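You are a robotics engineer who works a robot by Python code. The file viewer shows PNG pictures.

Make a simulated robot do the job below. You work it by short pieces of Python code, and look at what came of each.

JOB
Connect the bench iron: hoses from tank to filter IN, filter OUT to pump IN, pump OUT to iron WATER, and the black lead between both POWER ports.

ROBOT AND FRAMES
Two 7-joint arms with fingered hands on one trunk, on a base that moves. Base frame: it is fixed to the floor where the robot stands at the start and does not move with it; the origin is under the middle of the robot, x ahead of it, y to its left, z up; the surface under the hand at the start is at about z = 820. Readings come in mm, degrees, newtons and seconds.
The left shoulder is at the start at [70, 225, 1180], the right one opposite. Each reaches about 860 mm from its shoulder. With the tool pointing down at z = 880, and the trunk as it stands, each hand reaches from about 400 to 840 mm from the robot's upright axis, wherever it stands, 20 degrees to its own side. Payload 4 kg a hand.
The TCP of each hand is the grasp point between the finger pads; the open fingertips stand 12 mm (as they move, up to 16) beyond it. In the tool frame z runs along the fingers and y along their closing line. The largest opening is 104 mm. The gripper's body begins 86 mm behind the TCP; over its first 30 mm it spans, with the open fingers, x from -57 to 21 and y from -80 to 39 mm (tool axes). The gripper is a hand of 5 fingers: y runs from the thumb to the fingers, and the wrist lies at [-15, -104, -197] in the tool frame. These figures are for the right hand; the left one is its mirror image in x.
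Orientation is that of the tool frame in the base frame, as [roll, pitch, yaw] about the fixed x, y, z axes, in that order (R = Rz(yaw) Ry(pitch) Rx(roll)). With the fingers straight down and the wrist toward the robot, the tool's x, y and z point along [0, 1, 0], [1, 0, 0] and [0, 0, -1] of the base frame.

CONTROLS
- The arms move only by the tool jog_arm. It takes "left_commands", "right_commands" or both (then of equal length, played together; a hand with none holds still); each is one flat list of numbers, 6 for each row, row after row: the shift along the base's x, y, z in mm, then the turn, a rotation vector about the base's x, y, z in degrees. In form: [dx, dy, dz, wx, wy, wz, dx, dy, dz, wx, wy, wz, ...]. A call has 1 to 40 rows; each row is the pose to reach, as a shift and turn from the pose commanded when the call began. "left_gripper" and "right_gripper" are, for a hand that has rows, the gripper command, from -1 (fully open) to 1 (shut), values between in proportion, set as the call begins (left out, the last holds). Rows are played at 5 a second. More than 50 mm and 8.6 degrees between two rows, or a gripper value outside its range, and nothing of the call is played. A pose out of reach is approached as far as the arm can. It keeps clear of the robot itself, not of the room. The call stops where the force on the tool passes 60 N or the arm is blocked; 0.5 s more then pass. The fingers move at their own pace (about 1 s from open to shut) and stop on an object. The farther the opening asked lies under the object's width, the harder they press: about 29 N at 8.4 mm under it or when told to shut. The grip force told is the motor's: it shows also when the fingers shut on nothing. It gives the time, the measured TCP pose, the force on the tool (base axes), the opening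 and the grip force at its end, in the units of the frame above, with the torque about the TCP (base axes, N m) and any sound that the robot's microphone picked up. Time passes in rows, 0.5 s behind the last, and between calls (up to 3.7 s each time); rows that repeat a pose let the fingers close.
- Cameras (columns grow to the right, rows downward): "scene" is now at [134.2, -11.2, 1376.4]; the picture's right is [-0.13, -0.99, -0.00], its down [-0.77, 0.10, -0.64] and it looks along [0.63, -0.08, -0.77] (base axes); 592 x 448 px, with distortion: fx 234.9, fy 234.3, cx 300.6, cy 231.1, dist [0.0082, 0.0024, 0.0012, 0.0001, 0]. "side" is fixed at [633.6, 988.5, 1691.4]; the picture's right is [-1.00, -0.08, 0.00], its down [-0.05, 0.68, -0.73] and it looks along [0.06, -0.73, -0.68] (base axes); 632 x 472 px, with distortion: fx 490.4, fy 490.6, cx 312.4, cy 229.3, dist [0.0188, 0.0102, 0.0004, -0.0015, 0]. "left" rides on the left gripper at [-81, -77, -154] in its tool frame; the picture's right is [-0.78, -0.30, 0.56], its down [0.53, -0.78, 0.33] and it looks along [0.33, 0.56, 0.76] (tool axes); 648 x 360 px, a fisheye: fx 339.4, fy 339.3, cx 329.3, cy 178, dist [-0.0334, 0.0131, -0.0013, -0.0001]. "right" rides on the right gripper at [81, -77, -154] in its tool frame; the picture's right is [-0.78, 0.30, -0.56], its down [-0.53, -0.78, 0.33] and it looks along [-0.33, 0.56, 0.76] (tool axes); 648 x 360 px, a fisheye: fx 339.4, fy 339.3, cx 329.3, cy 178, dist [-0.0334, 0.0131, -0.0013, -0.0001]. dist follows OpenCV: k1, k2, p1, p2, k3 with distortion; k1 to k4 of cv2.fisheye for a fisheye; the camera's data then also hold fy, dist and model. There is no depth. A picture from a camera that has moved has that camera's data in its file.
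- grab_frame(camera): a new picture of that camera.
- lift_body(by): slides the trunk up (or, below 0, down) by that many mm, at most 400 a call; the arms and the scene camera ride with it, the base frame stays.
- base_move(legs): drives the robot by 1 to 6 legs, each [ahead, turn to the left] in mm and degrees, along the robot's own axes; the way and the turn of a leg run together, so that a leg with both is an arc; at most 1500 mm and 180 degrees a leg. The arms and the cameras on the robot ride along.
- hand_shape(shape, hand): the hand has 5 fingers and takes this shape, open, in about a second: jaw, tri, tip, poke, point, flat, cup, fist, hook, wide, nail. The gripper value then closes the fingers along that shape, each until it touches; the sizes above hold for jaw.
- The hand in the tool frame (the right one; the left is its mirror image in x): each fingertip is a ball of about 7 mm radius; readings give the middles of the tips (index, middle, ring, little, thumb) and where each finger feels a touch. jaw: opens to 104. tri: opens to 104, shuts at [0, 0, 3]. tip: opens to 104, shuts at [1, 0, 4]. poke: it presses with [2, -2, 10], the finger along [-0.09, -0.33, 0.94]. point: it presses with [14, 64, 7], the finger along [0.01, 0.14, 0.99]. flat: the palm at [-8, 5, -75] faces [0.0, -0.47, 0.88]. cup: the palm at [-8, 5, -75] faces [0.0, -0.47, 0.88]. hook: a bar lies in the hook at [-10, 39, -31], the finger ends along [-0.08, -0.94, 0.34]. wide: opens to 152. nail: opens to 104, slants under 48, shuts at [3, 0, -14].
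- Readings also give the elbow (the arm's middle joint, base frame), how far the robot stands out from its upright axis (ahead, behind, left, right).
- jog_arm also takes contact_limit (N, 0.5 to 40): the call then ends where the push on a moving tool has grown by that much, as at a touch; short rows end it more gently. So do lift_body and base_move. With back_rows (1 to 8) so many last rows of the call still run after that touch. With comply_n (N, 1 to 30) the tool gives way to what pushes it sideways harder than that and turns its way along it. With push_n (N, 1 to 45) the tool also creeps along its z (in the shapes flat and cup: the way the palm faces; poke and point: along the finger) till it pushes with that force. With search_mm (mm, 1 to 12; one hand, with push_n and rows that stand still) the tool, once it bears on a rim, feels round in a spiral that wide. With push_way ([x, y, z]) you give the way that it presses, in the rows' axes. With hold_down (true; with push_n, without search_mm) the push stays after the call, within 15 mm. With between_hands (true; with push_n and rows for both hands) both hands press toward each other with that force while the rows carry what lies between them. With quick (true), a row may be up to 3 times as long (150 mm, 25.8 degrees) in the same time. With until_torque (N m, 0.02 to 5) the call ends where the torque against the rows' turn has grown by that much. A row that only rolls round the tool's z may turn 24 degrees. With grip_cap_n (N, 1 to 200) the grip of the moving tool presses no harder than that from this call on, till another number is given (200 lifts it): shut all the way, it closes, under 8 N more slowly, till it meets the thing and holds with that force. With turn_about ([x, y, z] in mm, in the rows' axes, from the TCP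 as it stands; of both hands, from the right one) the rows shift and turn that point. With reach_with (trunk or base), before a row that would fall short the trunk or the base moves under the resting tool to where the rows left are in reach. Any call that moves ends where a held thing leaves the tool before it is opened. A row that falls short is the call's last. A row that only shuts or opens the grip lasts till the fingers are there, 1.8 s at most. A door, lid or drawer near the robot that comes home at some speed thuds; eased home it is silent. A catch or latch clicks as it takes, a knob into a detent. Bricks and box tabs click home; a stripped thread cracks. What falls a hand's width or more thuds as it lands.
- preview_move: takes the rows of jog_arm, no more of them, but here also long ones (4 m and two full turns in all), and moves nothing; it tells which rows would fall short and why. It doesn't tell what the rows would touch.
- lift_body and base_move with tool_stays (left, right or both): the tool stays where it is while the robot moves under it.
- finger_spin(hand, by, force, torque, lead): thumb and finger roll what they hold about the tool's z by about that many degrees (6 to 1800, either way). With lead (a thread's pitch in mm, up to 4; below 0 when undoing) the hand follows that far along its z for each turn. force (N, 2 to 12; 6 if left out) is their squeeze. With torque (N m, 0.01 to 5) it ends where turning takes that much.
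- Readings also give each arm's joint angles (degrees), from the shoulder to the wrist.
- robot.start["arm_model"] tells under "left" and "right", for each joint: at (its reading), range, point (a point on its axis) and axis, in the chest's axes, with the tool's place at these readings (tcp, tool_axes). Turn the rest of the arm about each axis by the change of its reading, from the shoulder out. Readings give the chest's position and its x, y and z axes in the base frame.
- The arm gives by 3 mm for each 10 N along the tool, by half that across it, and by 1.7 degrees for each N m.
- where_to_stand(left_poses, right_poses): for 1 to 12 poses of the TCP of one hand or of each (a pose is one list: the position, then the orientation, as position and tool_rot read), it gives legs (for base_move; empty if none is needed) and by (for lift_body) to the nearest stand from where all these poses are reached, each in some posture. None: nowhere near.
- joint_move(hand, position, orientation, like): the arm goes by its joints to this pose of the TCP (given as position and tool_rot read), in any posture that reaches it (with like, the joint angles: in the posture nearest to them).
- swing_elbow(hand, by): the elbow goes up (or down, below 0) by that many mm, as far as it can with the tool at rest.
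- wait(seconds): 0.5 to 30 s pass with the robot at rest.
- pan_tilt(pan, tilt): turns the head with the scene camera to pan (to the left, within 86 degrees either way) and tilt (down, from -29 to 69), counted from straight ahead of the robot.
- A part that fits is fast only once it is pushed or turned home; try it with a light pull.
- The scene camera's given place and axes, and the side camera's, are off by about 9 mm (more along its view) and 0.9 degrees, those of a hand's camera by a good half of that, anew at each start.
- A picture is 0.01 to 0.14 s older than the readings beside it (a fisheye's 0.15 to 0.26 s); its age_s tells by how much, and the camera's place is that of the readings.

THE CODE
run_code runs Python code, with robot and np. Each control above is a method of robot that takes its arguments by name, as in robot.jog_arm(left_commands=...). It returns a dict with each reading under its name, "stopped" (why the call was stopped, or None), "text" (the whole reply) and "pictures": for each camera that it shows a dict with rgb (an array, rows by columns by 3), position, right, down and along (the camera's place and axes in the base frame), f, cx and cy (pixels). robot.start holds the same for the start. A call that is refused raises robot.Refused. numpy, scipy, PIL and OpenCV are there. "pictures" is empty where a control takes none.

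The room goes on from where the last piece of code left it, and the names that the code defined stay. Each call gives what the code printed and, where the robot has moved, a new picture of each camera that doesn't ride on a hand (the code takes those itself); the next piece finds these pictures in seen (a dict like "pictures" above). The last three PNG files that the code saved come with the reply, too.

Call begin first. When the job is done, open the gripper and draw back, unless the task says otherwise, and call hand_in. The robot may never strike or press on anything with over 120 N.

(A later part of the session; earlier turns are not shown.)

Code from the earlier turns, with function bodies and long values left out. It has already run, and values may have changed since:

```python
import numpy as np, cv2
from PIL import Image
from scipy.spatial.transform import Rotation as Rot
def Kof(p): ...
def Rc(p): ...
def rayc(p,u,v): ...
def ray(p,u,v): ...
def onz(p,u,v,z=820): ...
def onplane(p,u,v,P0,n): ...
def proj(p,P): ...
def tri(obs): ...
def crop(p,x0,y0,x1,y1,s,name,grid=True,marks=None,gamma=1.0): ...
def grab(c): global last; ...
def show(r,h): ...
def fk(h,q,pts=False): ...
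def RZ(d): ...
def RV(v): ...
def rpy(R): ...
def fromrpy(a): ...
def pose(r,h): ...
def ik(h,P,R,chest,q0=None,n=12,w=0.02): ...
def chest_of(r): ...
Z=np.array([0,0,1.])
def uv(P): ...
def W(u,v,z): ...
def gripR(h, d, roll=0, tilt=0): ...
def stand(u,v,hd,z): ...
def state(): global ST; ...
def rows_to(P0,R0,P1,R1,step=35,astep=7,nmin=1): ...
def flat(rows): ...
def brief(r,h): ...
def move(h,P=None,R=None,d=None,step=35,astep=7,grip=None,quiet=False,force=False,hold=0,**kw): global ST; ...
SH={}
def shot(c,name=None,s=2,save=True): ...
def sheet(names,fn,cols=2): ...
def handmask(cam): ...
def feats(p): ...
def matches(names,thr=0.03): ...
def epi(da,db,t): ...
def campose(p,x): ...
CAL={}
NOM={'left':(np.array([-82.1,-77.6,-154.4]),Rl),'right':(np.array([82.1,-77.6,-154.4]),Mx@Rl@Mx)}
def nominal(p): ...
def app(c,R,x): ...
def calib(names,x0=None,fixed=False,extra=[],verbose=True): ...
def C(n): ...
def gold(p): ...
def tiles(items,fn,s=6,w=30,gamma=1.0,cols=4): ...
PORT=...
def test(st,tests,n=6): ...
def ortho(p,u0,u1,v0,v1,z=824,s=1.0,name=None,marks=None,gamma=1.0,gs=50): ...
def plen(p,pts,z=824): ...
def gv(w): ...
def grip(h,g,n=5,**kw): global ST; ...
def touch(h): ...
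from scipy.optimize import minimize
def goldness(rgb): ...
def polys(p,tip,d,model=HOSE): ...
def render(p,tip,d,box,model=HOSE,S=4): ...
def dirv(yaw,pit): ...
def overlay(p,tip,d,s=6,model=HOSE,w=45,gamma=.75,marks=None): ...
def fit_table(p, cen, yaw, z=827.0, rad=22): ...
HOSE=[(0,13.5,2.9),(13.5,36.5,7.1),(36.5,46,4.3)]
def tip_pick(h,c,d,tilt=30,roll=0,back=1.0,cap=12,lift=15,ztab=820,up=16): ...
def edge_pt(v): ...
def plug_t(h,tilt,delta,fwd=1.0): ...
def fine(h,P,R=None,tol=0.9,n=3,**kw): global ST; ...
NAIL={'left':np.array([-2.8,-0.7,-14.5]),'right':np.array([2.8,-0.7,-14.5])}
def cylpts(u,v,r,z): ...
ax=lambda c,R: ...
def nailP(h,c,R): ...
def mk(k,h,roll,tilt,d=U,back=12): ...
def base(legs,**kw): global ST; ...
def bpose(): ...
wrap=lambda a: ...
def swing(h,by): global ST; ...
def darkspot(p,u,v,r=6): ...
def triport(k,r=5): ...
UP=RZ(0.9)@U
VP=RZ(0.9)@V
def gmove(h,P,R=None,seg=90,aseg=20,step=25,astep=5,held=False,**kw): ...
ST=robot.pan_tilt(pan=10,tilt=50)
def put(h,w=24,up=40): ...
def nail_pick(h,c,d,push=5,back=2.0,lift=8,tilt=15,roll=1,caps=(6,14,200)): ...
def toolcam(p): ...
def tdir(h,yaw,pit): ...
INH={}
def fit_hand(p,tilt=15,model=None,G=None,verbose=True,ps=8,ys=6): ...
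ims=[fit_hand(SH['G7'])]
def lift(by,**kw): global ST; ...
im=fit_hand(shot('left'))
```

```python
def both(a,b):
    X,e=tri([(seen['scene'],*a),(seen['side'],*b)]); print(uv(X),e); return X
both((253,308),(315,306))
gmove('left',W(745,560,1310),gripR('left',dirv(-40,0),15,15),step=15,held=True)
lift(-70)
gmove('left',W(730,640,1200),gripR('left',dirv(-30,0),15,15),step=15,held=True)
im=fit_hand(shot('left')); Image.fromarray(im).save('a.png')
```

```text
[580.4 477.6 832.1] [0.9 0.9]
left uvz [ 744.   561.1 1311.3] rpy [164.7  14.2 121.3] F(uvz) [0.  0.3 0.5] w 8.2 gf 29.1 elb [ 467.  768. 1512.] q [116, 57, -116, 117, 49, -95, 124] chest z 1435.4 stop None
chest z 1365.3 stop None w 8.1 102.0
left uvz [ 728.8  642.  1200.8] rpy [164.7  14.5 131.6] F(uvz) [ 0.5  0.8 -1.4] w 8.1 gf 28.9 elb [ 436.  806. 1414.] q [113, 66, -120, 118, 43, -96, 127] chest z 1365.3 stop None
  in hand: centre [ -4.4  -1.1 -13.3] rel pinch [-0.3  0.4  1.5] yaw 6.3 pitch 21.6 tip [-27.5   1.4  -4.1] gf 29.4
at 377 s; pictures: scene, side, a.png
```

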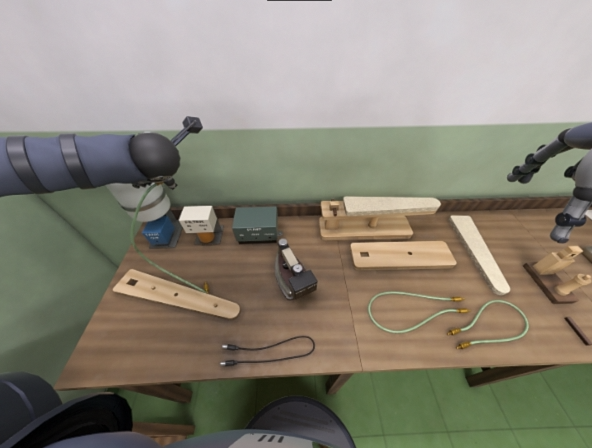

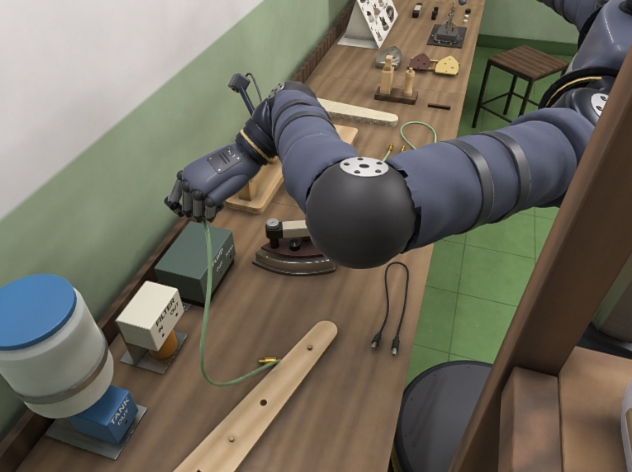

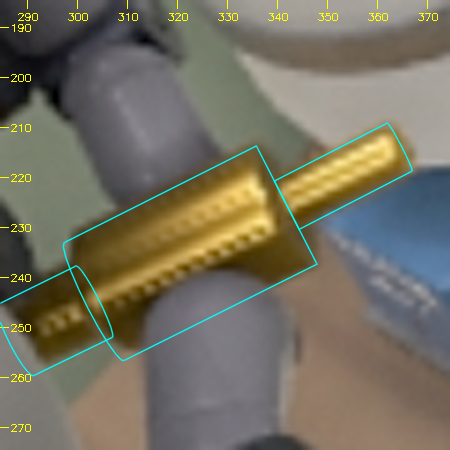

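```python
gmove('left',W(730,660,1080),gripR('left',dirv(-20,0),15,15),step=15,held=True,seg=60)
swing('left',-160)
lift(-80)
gmove('left',W(735,760,970),gripR('left',dirv(-8,0),10,15),step=15,held=True,seg=60)
im=fit_hand(shot('left')); Image.fromarray(im).save('a.png')
```

```text
left uvz [ 731.9  658.3 1079.1] rpy [164.3  14.4 141.2] F(uvz) [ 0.3 -0.3 -1. ] w 6.7 gf 28.7 elb [ 473.  775. 1374.] q [95, 60, -122, 108, 37, -94, 145] chest z 1368.3 stop None
left uvz [ 732.6  658.2 1079.2] rpy [164.4  14.5 141. ] F(uvz) [-0.8 -0.6  0. ] w 6.7 gf 28.7 elb [ 415.  776. 1216.] q [36, 56, -45, 108, 9, -107, 114] chest z 1367.1 stop None
chest z 1286.9 stop None w 7.1 102.0
left uvz [734.5 759.6 971.9] rpy [169.7  15.1 155. ] F(uvz) [ 0.8  0.1 -0.1] w 7.1 gf 28.4 elb [ 389.  802. 1153.] q [30, 62, -38, 98, 18, -98, 120] chest z 1286.7 stop None
  elbow near shelf [ 389.4  802.2 1152.8]
left uvz [734.5 759.1 972.1] rpy [170.   15.  154.8] F(uvz) [0.5 0.2 0.6] w 6.9 gf 28.9 elb [ 380.  789. 1118.] q [22, 56, -25, 98, 10, -100, 112] chest z 1286.0 stop None
  in hand: centre [ -4.2  -1.3 -13.2] rel pinch [-1.4  0.5  1.2] yaw 3.9 pitch 22.8 tip [-27.2   0.3  -3.5] gf 29.3
at 388 s; pictures: scene, side, a.png
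```

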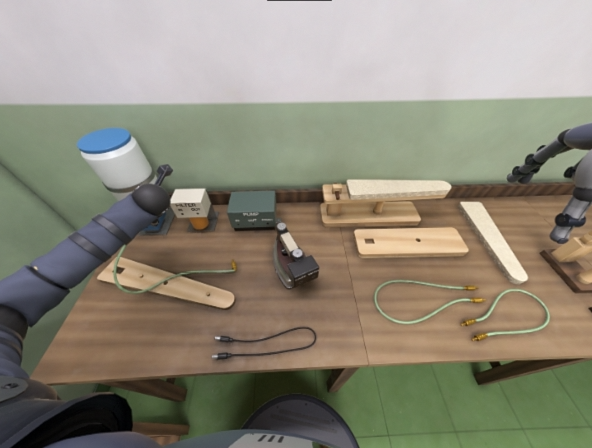

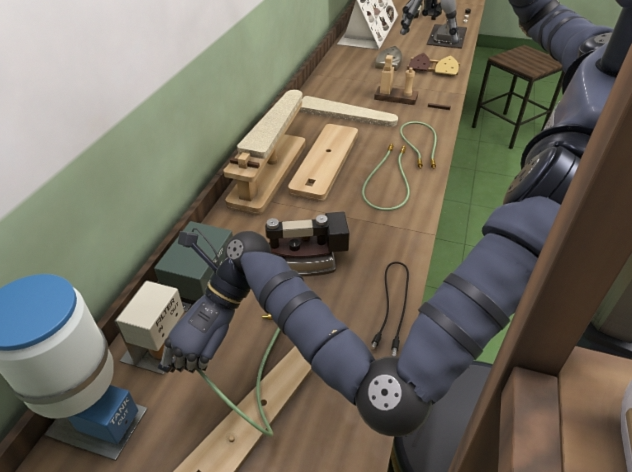

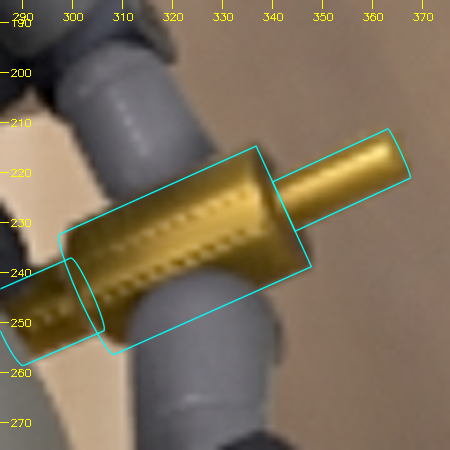

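```python
swing('left',-70)
p=C('P4'); F0=PORT['fin']; T0=PORT['tank']
print('filter corners',[uv(onplane(p,*q,F0,UP)) for q in [(444,221),(384,272)]])
p3=C('P3'); print('filter corners',[uv(onplane(p3,*q,F0,UP)) for q in [(384,69),(339,130),(404,223),(453,176)]])
print('tank block',[uv(onplane(p3,*q,T0,UP)) for q in [(276,31),(257,72),(277,111),(300,62)]])
mk=np.r_[cylpts(887,840,65,975),cylpts(887,840,65,1030)]
Image.fromarray(np.hstack([crop(p,280,0,600,240,2.5,None,marks=proj(p,mk)),crop(p3,230,0,550,240,2.5,None,marks=proj(p3,mk))])).save('a.png')
def handpts(h):
    sg=1 if h=='left' else -1
    c,Rcam=NOM['left']; box=[c+Rcam@np.array([a,b,cc]) for a in(-13,13) for b in(-13,13) for cc in(-36,2)]
    return np.array(box)*[sg,1,1]
for tilt,roll in[(15,0),(15,7),(15,14),(12,7)]:
    R=gripR('left',UP,roll,tilt); P=T0-13.5*UP-R@NAIL['left']
    B=np.array([uv(P+R@b) for b in handpts('left')])
    print(tilt,roll,'box min',B.min(0),'max',B.max(0),'to tank',(np.hypot(B[:,0]-887,B[:,1]-840)-65).min().round(1),'wrist',uv(P+R@[15,-104,-197]))
```

```text
left uvz [734.5 758.  971. ] rpy [170.   15.1 154.8] F(uvz) [ 0.3 -0.1  0.5] w 6.9 gf 29.0 elb [ 369.  734. 1049.] q [16, 40, -5, 98, -7, -101, 94] chest z 1285.6 stop None
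filter corners [array([818.7, 717.5, 978.9]), array([818.7, 716.3, 909.5])]
filter corners [array([818.7, 715.1, 976.1]), array([818.7, 716.4, 907.8]), array([820.3, 618.8, 912. ]), array([820.2, 619.7, 966.3])]
tank block [array([816. , 869.9, 912.8]), array([816. , 868.8, 854.4]), array([817.1, 800.2, 852.4]), array([817. , 805. , 914.9])]
15 0 box min [ 827.2  728.9 1009.5] max [ 866.5  777.6 1061.4] to tank 9.2 wrist [ 740.2  734.6 1037.5]
15 7 box min [827.5 708.4 997.5] max [ 866.9  758.1 1049.9] to tank 26.7 wrist [ 740.5  714.5 1023.7]
15 14 box min [827.7 689.9 983.5] max [ 867.2  739.7 1035.6] to tank 43.2 wrist [ 740.8  696.2 1007.4]
12 7 box min [835.4 708.9 994.9] max [ 876.6  758.4 1047.6] to tank 24.3 wrist [ 749.6  714.2 1026.8]
at 389 s; pictures: scene, side, a.png
```

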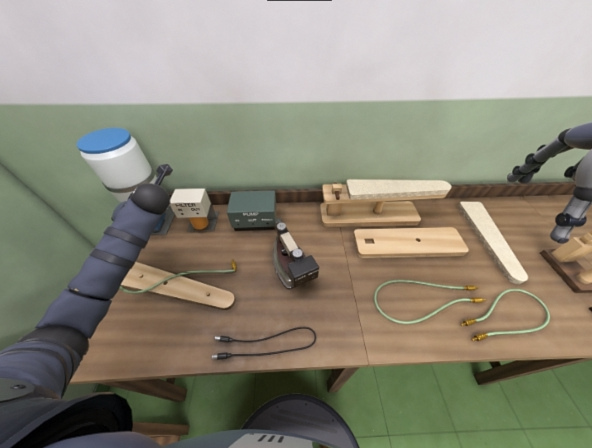

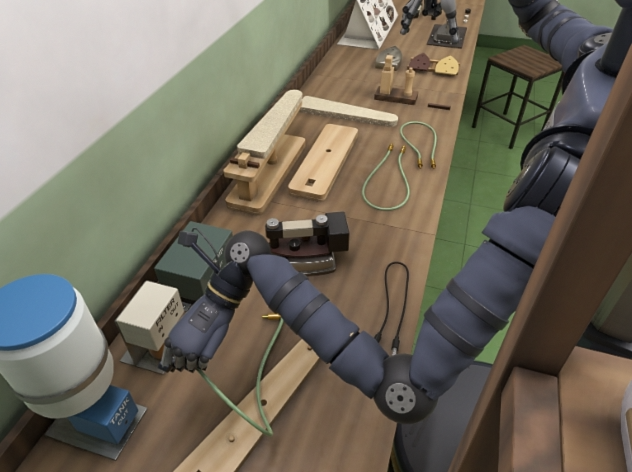

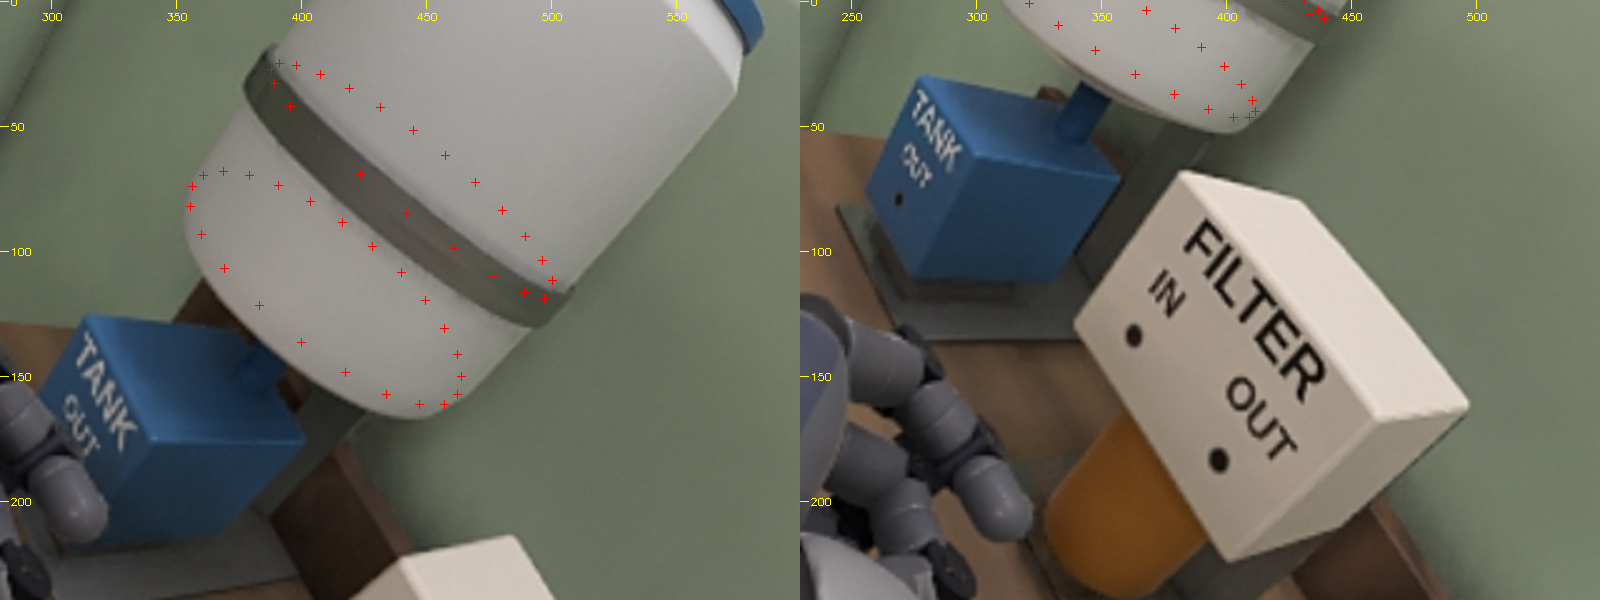

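```python
def align(a,b):
    v=np.cross(a,b); s=np.linalg.norm(v)
    return np.eye(3) if s<1e-9 else Rot.from_rotvec(v/s*np.arctan2(s,a@b)).as_matrix()
def ins_pose(h,port,D,s,roll,tilt=15):
    tip,d=INH[h]; R=gripR(h,D,roll,tilt); R=align(R@d,D)@R
    return port-s*D-R@tip,R
def tip_now(h): 
    P,R=pose(ST,h); return P+R@INH[h][0],R@INH[h][1]
def rel(h,port,D):
    t,d=tip_now(h); L=np.cross(Z,D); e=t-port
    print('  tip rel port: depth %.1f left %.1f up %.1f | dir left %.1f up %.1f deg'%(e@D,e@L,e[2],np.degrees(d@L),np.degrees(d[2])))
    return np.array([e@D,e@L,e[2]])
lift(-40)
ims=[]
fit_hand(shot('left'),ps=1)
P,R=ins_pose('left',T0,UP,70,7); gmove('left',P,R,step=15,held=True,seg=60)
p=shot('left','I1',save=False); ims.append(fit_hand(p,ps=1)); rel('left',T0,UP)
crop(p,250,100,520,330,4,'b.png',marks=proj(C(p),[T0]),gamma=.7)
P,R=ins_pose('left',T0,UP,30,7); move('left',P,R,step=10,contact_limit=5); fine('left',P,R)
p=shot('left','I2',save=False); ims.append(fit_hand(p,ps=1)); rel('left',T0,UP)
crop(p,250,100,520,330,4,'c.png',marks=proj(C(p),[T0]),gamma=.7)
Image.fromarray(np.hstack(ims)).save('a.png')
```

```text
chest z 1248.0 stop None w 6.9 102.0
  in hand: centre [ -4.4  -1.  -12.3] rel pinch [-1.6  0.8  2.1] yaw -0.4 pitch 15.0 tip [-28.6  -1.2  -5.8] gf 29.0
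  elbow near shelf [ 356.6  734.3 1007.8]
left uvz [728.4 800.3 890.6] rpy [171.1  14.7 159.5] F(uvz) [ 0.1 -0.3 -0.4] w 7.5 gf 28.9 elb [358. 681. 970.] q [14, 28, 11, 91, -19, -92, 84] chest z 1244.5 stop None
left uvz [719.3 840.  854.9] rpy [172.8  15.2 165. ] F(uvz) [ 0.  -1.2 -0.5] w 7.6 gf 28.7 elb [351. 687. 972.] q [13, 29, 14, 84, -19, -87, 88] chest z 1246.5 stop None
  in hand: centre [ -4.   -1.2 -12.2] rel pinch [-1.   1.   2.5] yaw -3.2 pitch 14.7 tip [-28.1  -2.5  -5.8] gf 29.3
  tip rel port: depth -71.5 left -1.4 up 1.6 | dir left -2.5 up 0.2 deg
left uvz [761.8 839.8 852. ] rpy [172.9  14.8 167.5] F(uvz) [-0.  -0.2 -0.8] w 7.6 gf 29.2 elb [401. 671. 988.] q [23, 28, 11, 71, -22, -84, 90] chest z 1246.5 stop None
  fine 2 err [-0.2 -0.2  0.4]
  in hand: centre [ -4.5  -1.9 -13.8] rel pinch [-1.4  0.8  0.6] yaw -1.1 pitch 15.0 tip [-28.7  -2.3  -7.3] gf 29.1
  tip rel port: depth -30.0 left -0.3 up 1.8 | dir left 2.0 up -0.2 deg
at 399 s; pictures: scene, side, b.png, c.png, a.png
```

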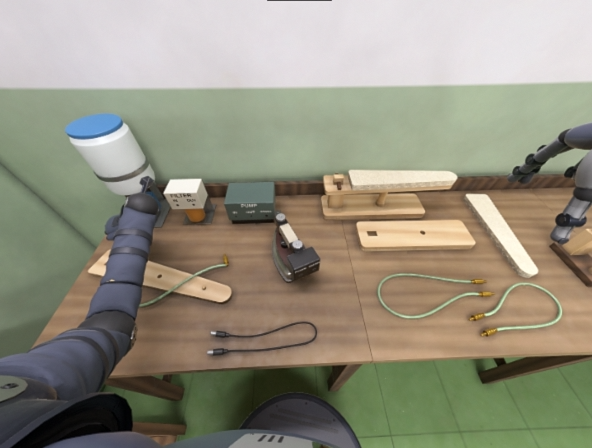

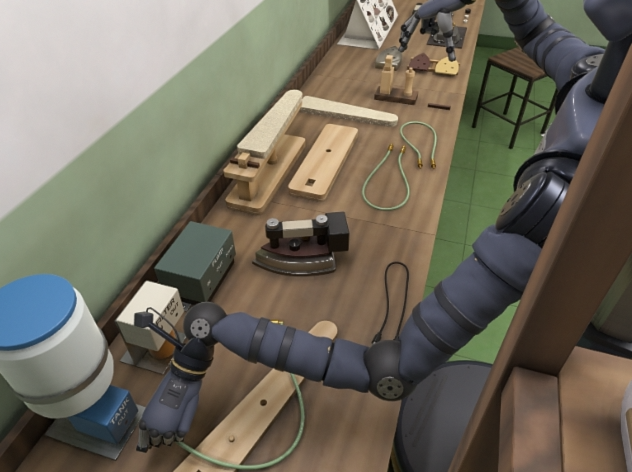

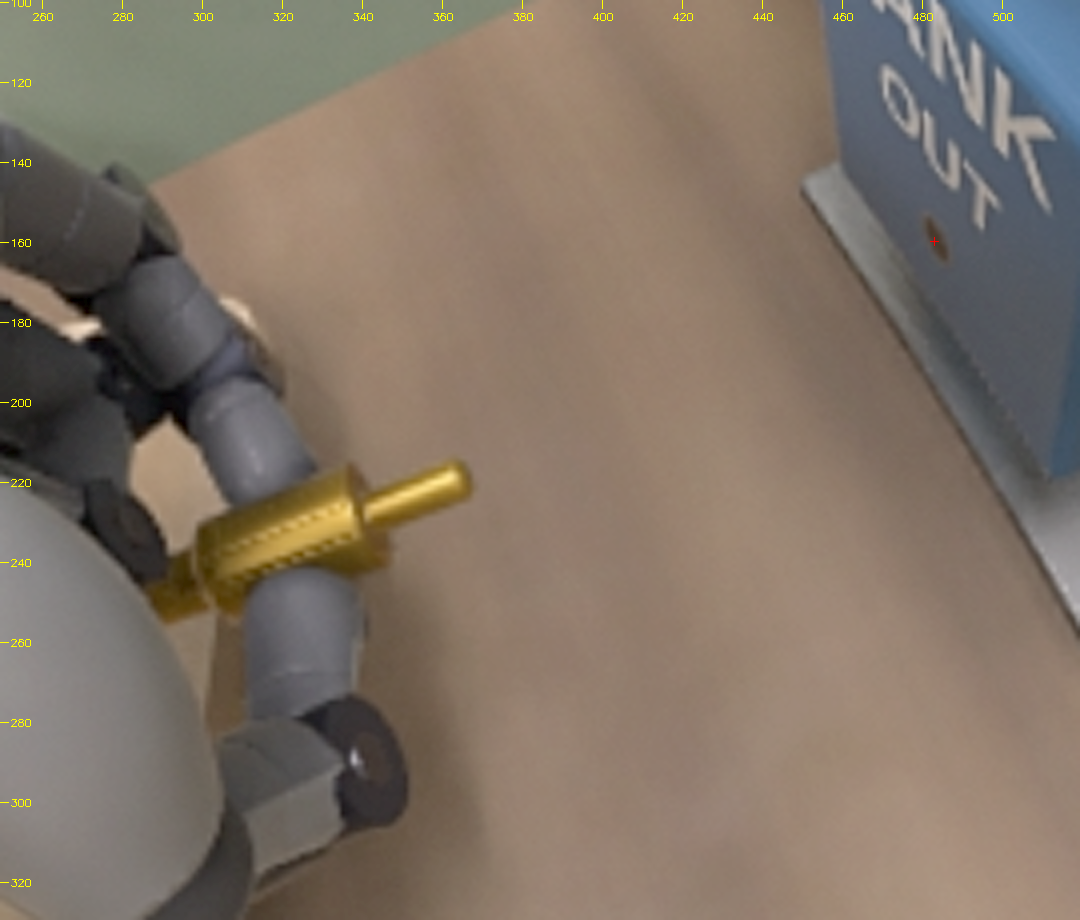

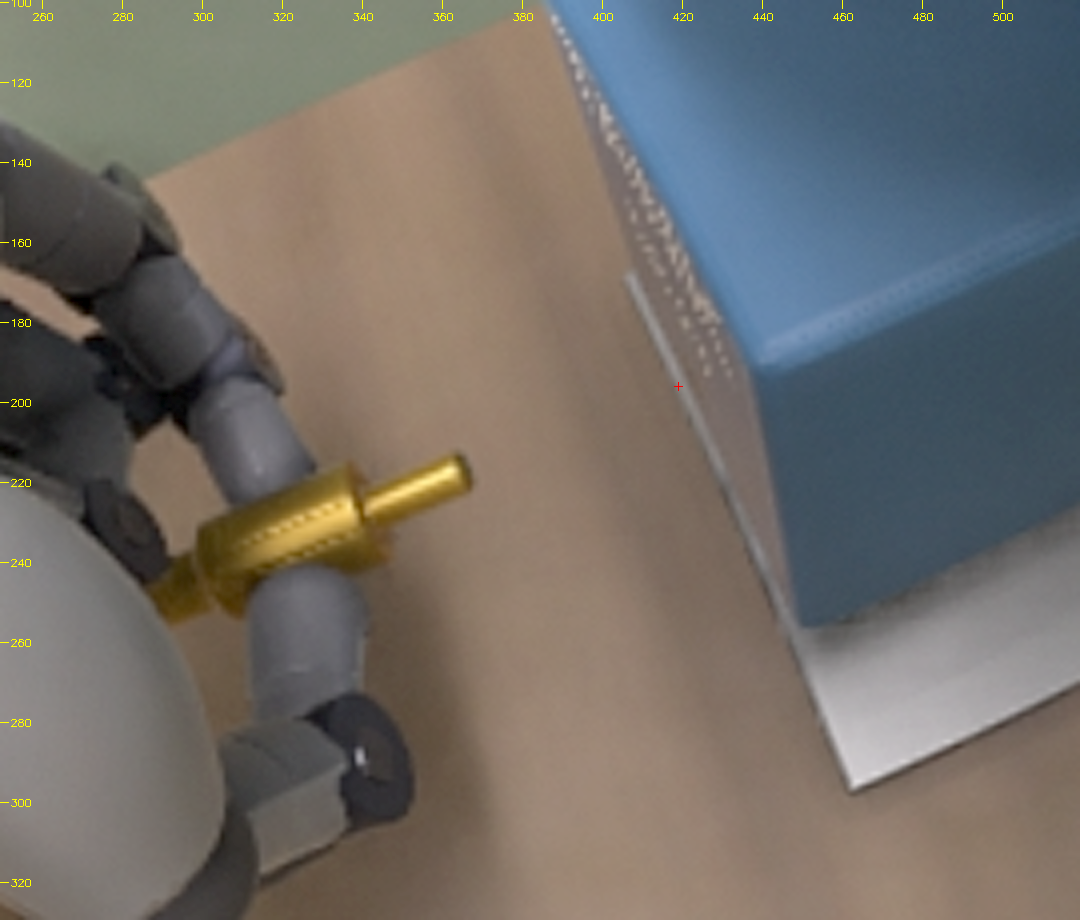

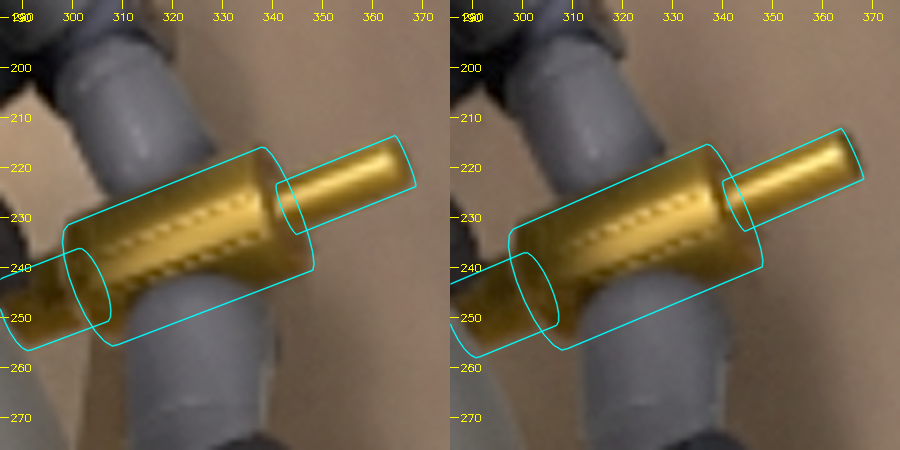

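```python
def fit_hand(p,tilt=15,model=None,G=None,verbose=True,ps=1,ys=8,zr=0.3):
    model=model or HOSE; h=p['cam']; q=toolcam(p); ft=np.array(p['st'][h+'_fingertips']); mid=(ft[0]+ft[4])/2
    Lc=(model[1][0]+model[1][1])/2
    im=p['rgb'].astype(np.float32); G=goldness(p['rgb']) if G is None else G
    occ=((im[...,0]-im[...,2])/(im[...,0]+im[...,2]+8)<0.06)
    c0=proj(q,mid)[0]; box=(int(c0[0]-55),int(c0[1]-40),int(c0[0]+55),int(c0[1]+40))
    g=G[box[1]:box[3],box[0]:box[2]]
    yy,xx=np.mgrid[box[1]:box[3],box[0]:box[2]]; near=((xx-c0[0])*(1 if h=='left' else -1)<22)
    w=1-cv2.dilate((occ[box[1]:box[3],box[0]:box[2]]&near).astype(np.uint8),np.ones((3,3),np.uint8))
    z0=-14.6 if p['st'][h+'_shape']=='nail' else 3.5
    def f(x,sig):
        d=tdir(h,x[3],x[4]); m=render(q,x[:3]+Lc*d,d,box,model); r=(m-g)*w
        if sig: r=cv2.GaussianBlur(r,(0,0),sig)*2
        return (r**2).sum()/2+((x[1]-mid[1])/2)**2+((x[2]-z0-zr)/.2)**2+(x[3]/ys)**2+((x[4]-tilt)/ps)**2
    x=np.r_[mid[:2],z0+zr,0,tilt]
    for sig,st in((3,2),(0,1),(0,.5)):
        x=minimize(f,x,args=(sig,),method='Nelder-Mead',options=dict(initial_simplex=np.r_[[x],x+np.diag([st,st/2,st/5,3*st,st])],xatol=.05,fatol=.03,maxfev=500)).x
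    d=tdir(h,x[3],x[4]); tip=x[:3]+Lc*d; INH[h]=(tip,d)
    if verbose: print('  in hand: centre',x[:3],'rel pinch',x[:3]-mid,'yaw',round(x[3],1),'pitch',round(x[4],1),'tip',tip,'gf',p['st'][h+'_finger_force'])
    return overlay(q,tip,d,s=5,model=model)
def mf(h,D):
    F=np.array(ST.get(h+'_mean force',ST[h+'_contact_force'])); print('  force along %.1f left %.1f up %.1f'%(F@D,F@np.cross(Z,D),F[2]),'| sound',ST.get('sound'),[k for k in ST if 'sound' in k.lower() or 'click' in str(ST[k]).lower() and k!='text'])
fit_hand(SH['I2'])
P,R=ins_pose('left',T0,UP,5,7); move('left',P,R,step=5,contact_limit=4); fine('left',P,R,tol=.7)
p=shot('left','I3',save=False); ims=[fit_hand(p)]; e=rel('left',T0,UP); mf('left',UP)
move('left',d=UP*12-e[1]*VP-e[2]*Z,step=1.5,contact_limit=3); rel('left',T0,UP); print(ST['text'].split('\n')[-1])
p=shot('left','I4',save=False); ims.append(fit_hand(p)); rel('left',T0,UP); mf('left',UP)
Image.fromarray(np.hstack(ims)).save('a.png'); crop(p,200,100,520,330,4,'b.png',gamma=.7)
```

```text
in hand: centre [ -4.8  -2.  -14.2] rel pinch [-1.6  0.7  0.2] yaw -1.3 pitch 15.3 tip [-28.9  -2.5  -7.6] gf 29.1
left uvz [785.  840.5 851.3] rpy [172.4  15.2 165.6] F(uvz) [ 0.4  0.4 -1.2] w 7.5 gf 29.5 elb [414. 669. 996.] q [27, 28, 9, 65, -23, -80, 90] chest z 1246.5 stop None
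  fine 2 err [ 1.   1.1 -0.1]
  in hand: centre [ -4.9  -1.7 -14.2] rel pinch [-1.4 -0.2  1.5] yaw 2.5 pitch 15.4 tip [-29.   -0.6  -7.6] gf 29.2
  tip rel port: depth -3.8 left 3.0 up -0.1 | dir left 3.7 up 0.2 deg
  force along 0.1 left 0.1 up -0.4 | sound None []
left uvz [791.1 841.7 852.1] rpy [172.4  15.3 165.6] F(uvz) [-0.9 -0.1 -0.5] w 7.0 gf 28.4 elb [ 423.  667. 1001.] q [29, 28, 9, 63, -23, -80, 90] chest z 1246.5 stop stopped in row 7 (left hand): the force on the tool changed by as much as was asked; the commanded pose now lies on the row's line, as far along as the tool got
  tip rel port: depth 0.7 left 1.0 up 1.1 | dir left 3.7 up 0.3 deg
stopped in row 7 (left hand): the force on the tool changed by as much as was asked; the commanded pose now lies on the row's line, as far along as the tool got
  in hand: centre [ -2.9  -1.4 -14.2] rel pinch [0.3 0.1 0.7] yaw -0.1 pitch 15.0 tip [-27.1  -1.4  -7.7] gf 29.3
  tip rel port: depth -1.2 left 0.2 up 0.6 | dir left 1.2 up 0.4 deg
  force along -1.2 left 0.3 up 0.2 | sound None []
at 406 s; pictures: scene, side, a.png, b.png
```

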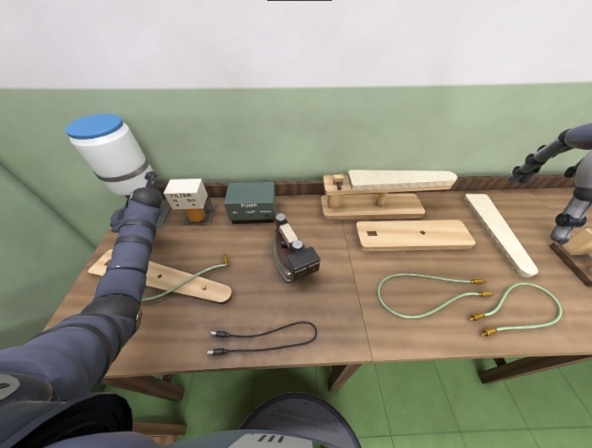

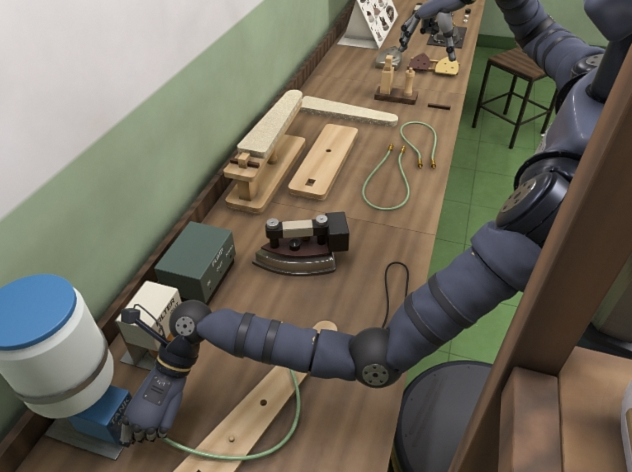

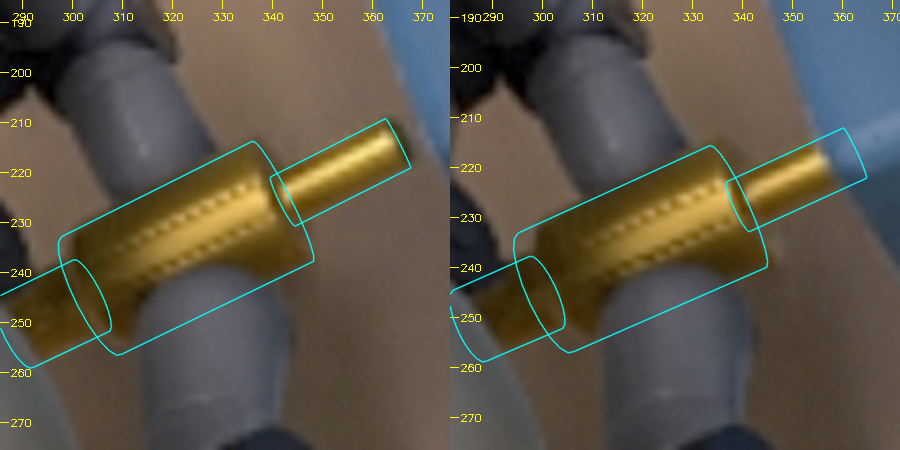

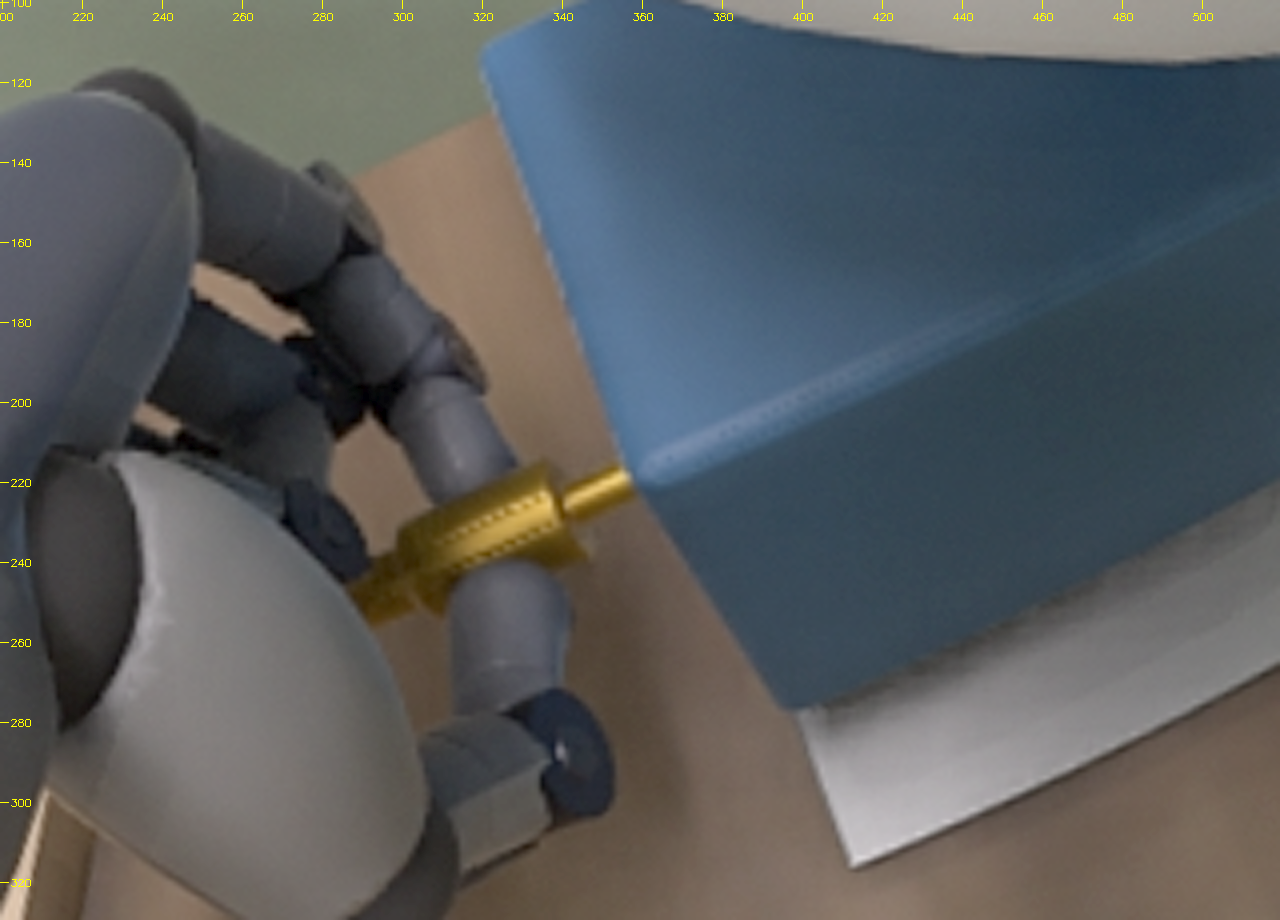

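```python
def search(h,D,push=8,mm=4,n=10):
    global ST
    ST=robot.jog_arm(**{h+'_commands':[0.]*6*n},push_n=push,search_mm=mm,push_way=[float(x) for x in D])
    brief(ST,h); touch(h); print('\n'.join(l for l in ST['text'].split('\n') if not l.startswith(('left_','right_','chest','trunk','robot x','stands','head','left joints','right joints'))))
fit_hand(SH['I3'],verbose=False); INH['left']=(np.array([-29.,-1.3,-7.6]),tdir('left',0.8,15))
move('left',d=-2*UP-0.5*VP-1.0*Z,step=1.5,hold=1); rel('left',T0,UP)
search('left',UP,8,4); rel('left',T0,UP); mf('left',UP)
p=shot('left','I5',save=False); crop(p,200,100,520,330,4,'b.png',gamma=.7)
```

```text
left uvz [791.6 840.7 849.6] rpy [172.4  15.2 165.6] F(uvz) [-0.4  0.6 -1.3] w 7.0 gf 29.4 elb [ 422.  666. 1001.] q [29, 28, 9, 63, -23, -80, 91] chest z 1246.5 stop None
  tip rel port: depth 1.1 left -0.7 up -1.5 | dir left 2.0 up 0.4 deg
left uvz [800.  842.5 848.8] rpy [172.8  17.9 165.9] F(uvz) [-6.5  0.8  2.3] w 7.6 gf 29.0 elb [ 424.  665. 1001.] q [29, 28, 10, 61, -24, -76, 92] chest z 1245.7 stop stopped in row 10 (left hand): it sank and bears again, or is held from two sides; the commanded pose is now the measured one
  tips [-3.6, 10.0, -15.2] [-4.1, -12.8, -15.3] touch [[-4.1, 6.0, -14.1], None, None, None, [-3.3, -9.4, -15.3]]
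clock: 416.1
the left tool went since the first touch: [7.7, -0.6, -2.4]
stopped in row 10 (left hand): it sank and bears again, or is held from two sides; the commanded pose is now the measured one
  tip rel port: depth 8.9 left 1.1 up -1.1 | dir left 2.2 up 3.1 deg
  force along -4.2 left 0.1 up -0.1 | sound None []
at 417 s; pictures: scene, side, b.png
```

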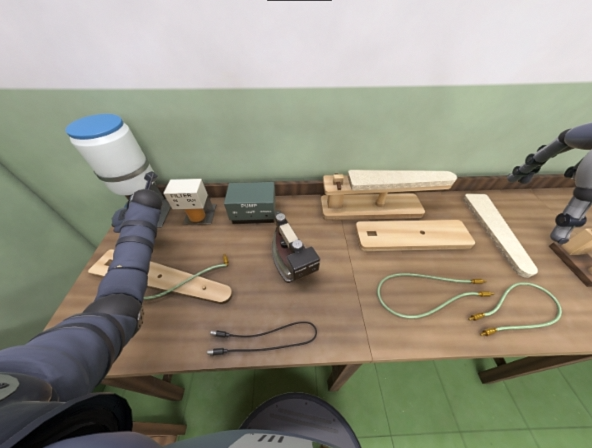

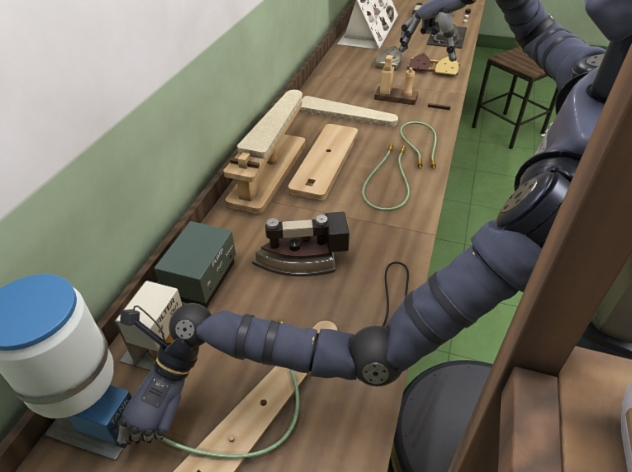

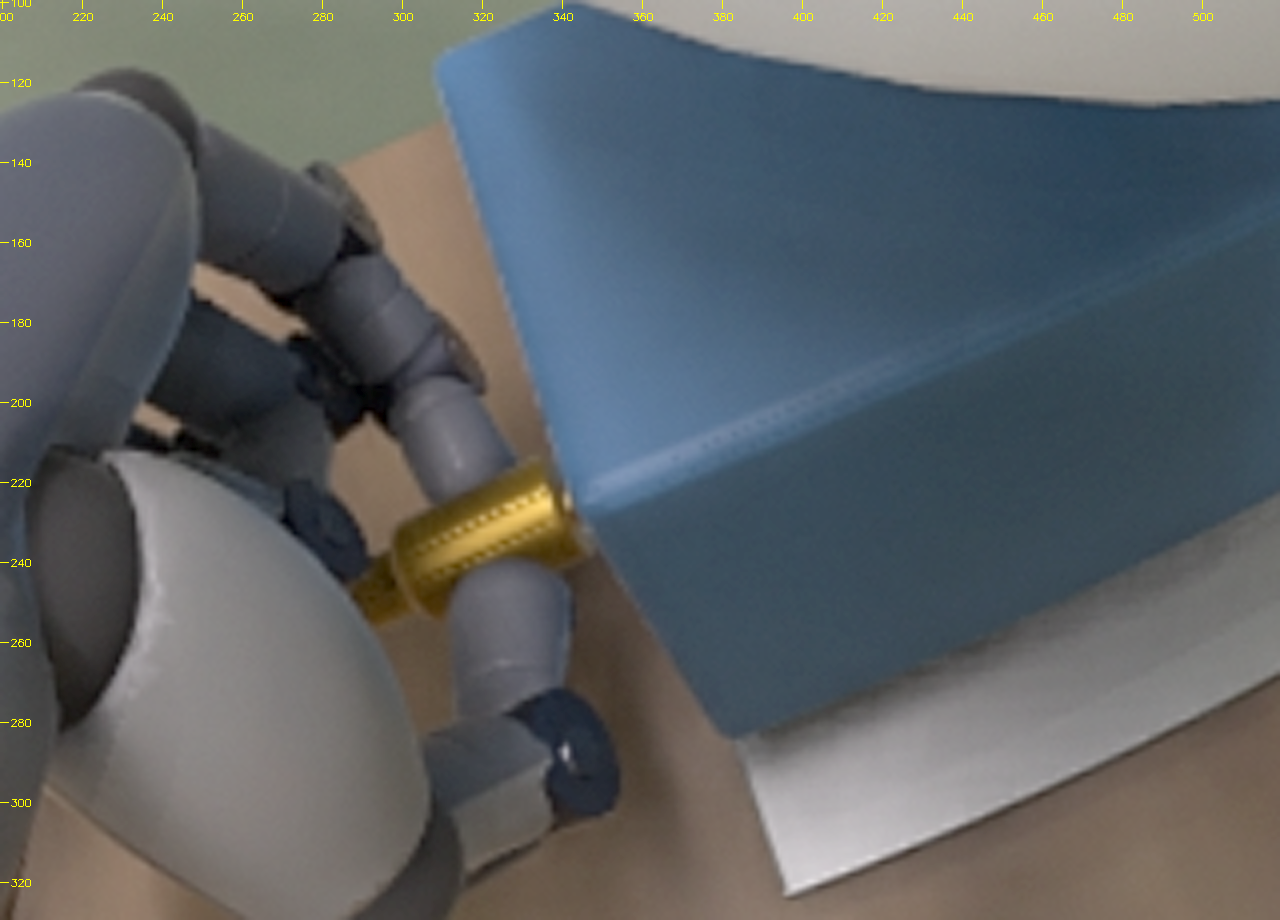

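```python
def extra(): print('\n'.join(l for l in ST['text'].split('\n') if not l.startswith(('left_','right_','chest','trunk','robot x','stands','head','left joints','right joints','clock'))))
def push(h,D,F,n=8,**kw):
    global ST
    ST=robot.jog_arm(**{h+'_commands':[0.]*6*n},push_n=F,push_way=[float(x) for x in D],**kw)
    brief(ST,h); touch(h); extra()
ims=[]
push('left',UP,12); rel('left',T0,UP); mf('left',UP); ims.append(shot('left')['rgb'])
Image.fromarray(np.hstack([crop(i,265,180,385,300,5,None,gamma=.7) for i in ims])).save('a.png')
```

```text
left uvz [800.8 842.9 848.3] rpy [172.7  18.  165.9] F(uvz) [-11.3  -1.1   1.3] w 7.8 gf 28.9 elb [ 427.  664. 1001.] q [30, 28, 9, 60, -24, -76, 93] chest z 1245.5 stop None
  tips [-3.6, 10.0, -15.2] [-3.0, -12.5, -15.8] touch [[-4.0, 6.5, -14.8], None, None, None, [-2.6, -8.3, -16.6]]

  tip rel port: depth 9.7 left 1.5 up -1.6 | dir left 2.3 up 3.2 deg
  force along -9.7 left -0.9 up 1.7 | sound None []
at 419 s; pictures: scene, side, a.png
```

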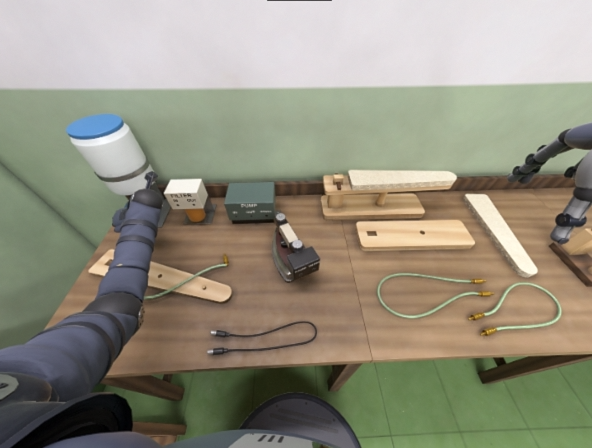

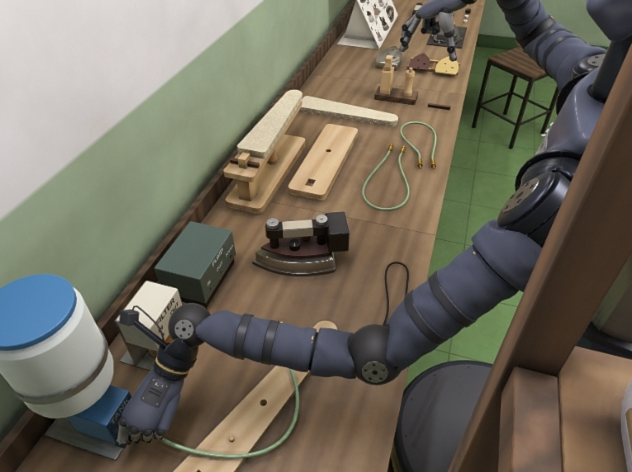

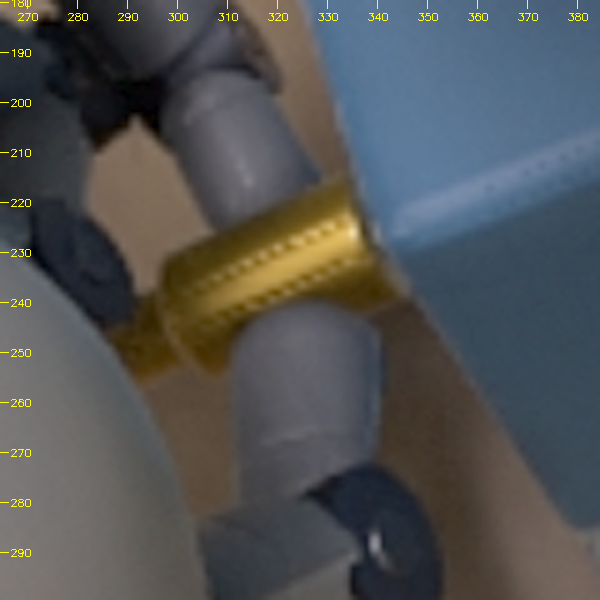

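```python
push('left',UP,17); rel('left',T0,UP); mf('left',UP); ims.append(shot('left')['rgb'])
Image.fromarray(np.hstack([crop(i,265,180,385,300,5,None,gamma=.7) for i in ims])).save('a.png')
```

```text
left uvz [803.1 843.7 848.1] rpy [172.7  18.  166. ] F(uvz) [-15.6  -2.1   1.8] w 8.1 gf 28.5 elb [ 431.  665. 1005.] q [30, 28, 9, 59, -25, -76, 93] chest z 1245.5 stop None
  tips [-3.6, 10.0, -15.2] [-1.7, -13.6, -16.7] touch [[-4.1, 5.4, -14.9], None, None, None, [-1.7, -8.8, -16.3]]

  tip rel port: depth 12.0 left 2.4 up -1.8 | dir left 2.4 up 3.2 deg
  force along -14.7 left -1.5 up 2.0 | sound None []
at 421 s; pictures: scene, side, a.png
```

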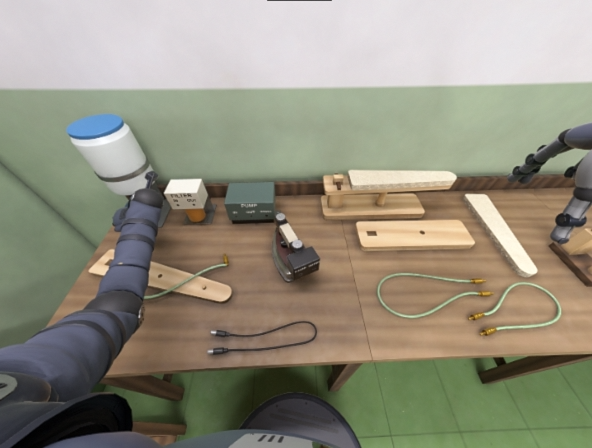

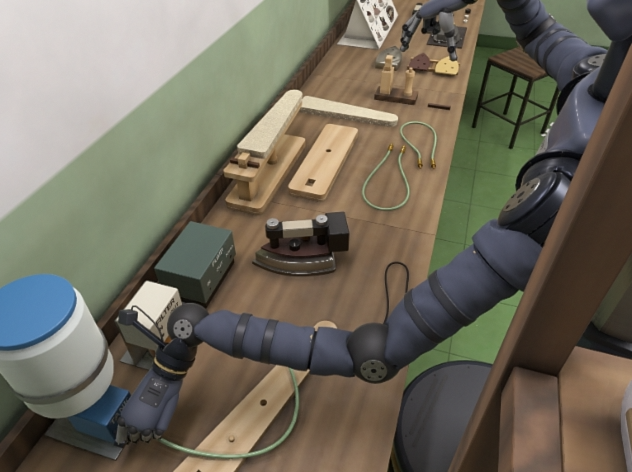

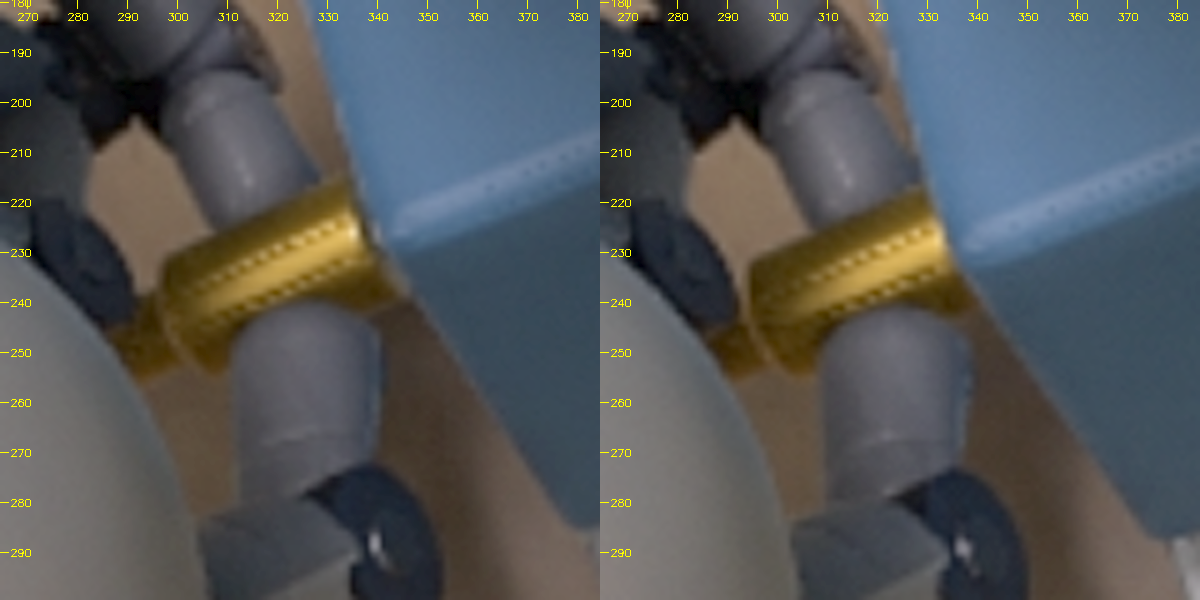

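```python
push('left',UP,23); rel('left',T0,UP); mf('left',UP); ims.append(shot('left')['rgb'])
Image.fromarray(np.hstack([crop(i,265,180,385,300,5,None,gamma=.7) for i in ims[-2:]])).save('a.png')
```

```text
left uvz [808.7 842.8 848.4] rpy [172.7  18.  166.2] F(uvz) [-19.3  -3.5   3.8] w 8.3 gf 29.2 elb [ 437.  659. 1011.] q [32, 28, 9, 56, -25, -75, 93] chest z 1245.8 stop None
  tips [-3.6, 10.0, -15.2] [1.7, -11.4, -16.5] touch [[-2.4, 6.5, -15.1], None, None, None, [0.8, -7.9, -16.9]]

  tip rel port: depth 17.6 left 1.4 up -1.5 | dir left 2.6 up 3.2 deg
  force along -18.1 left -2.4 up 2.5 | sound None []
at 424 s; pictures: scene, side, a.png
```

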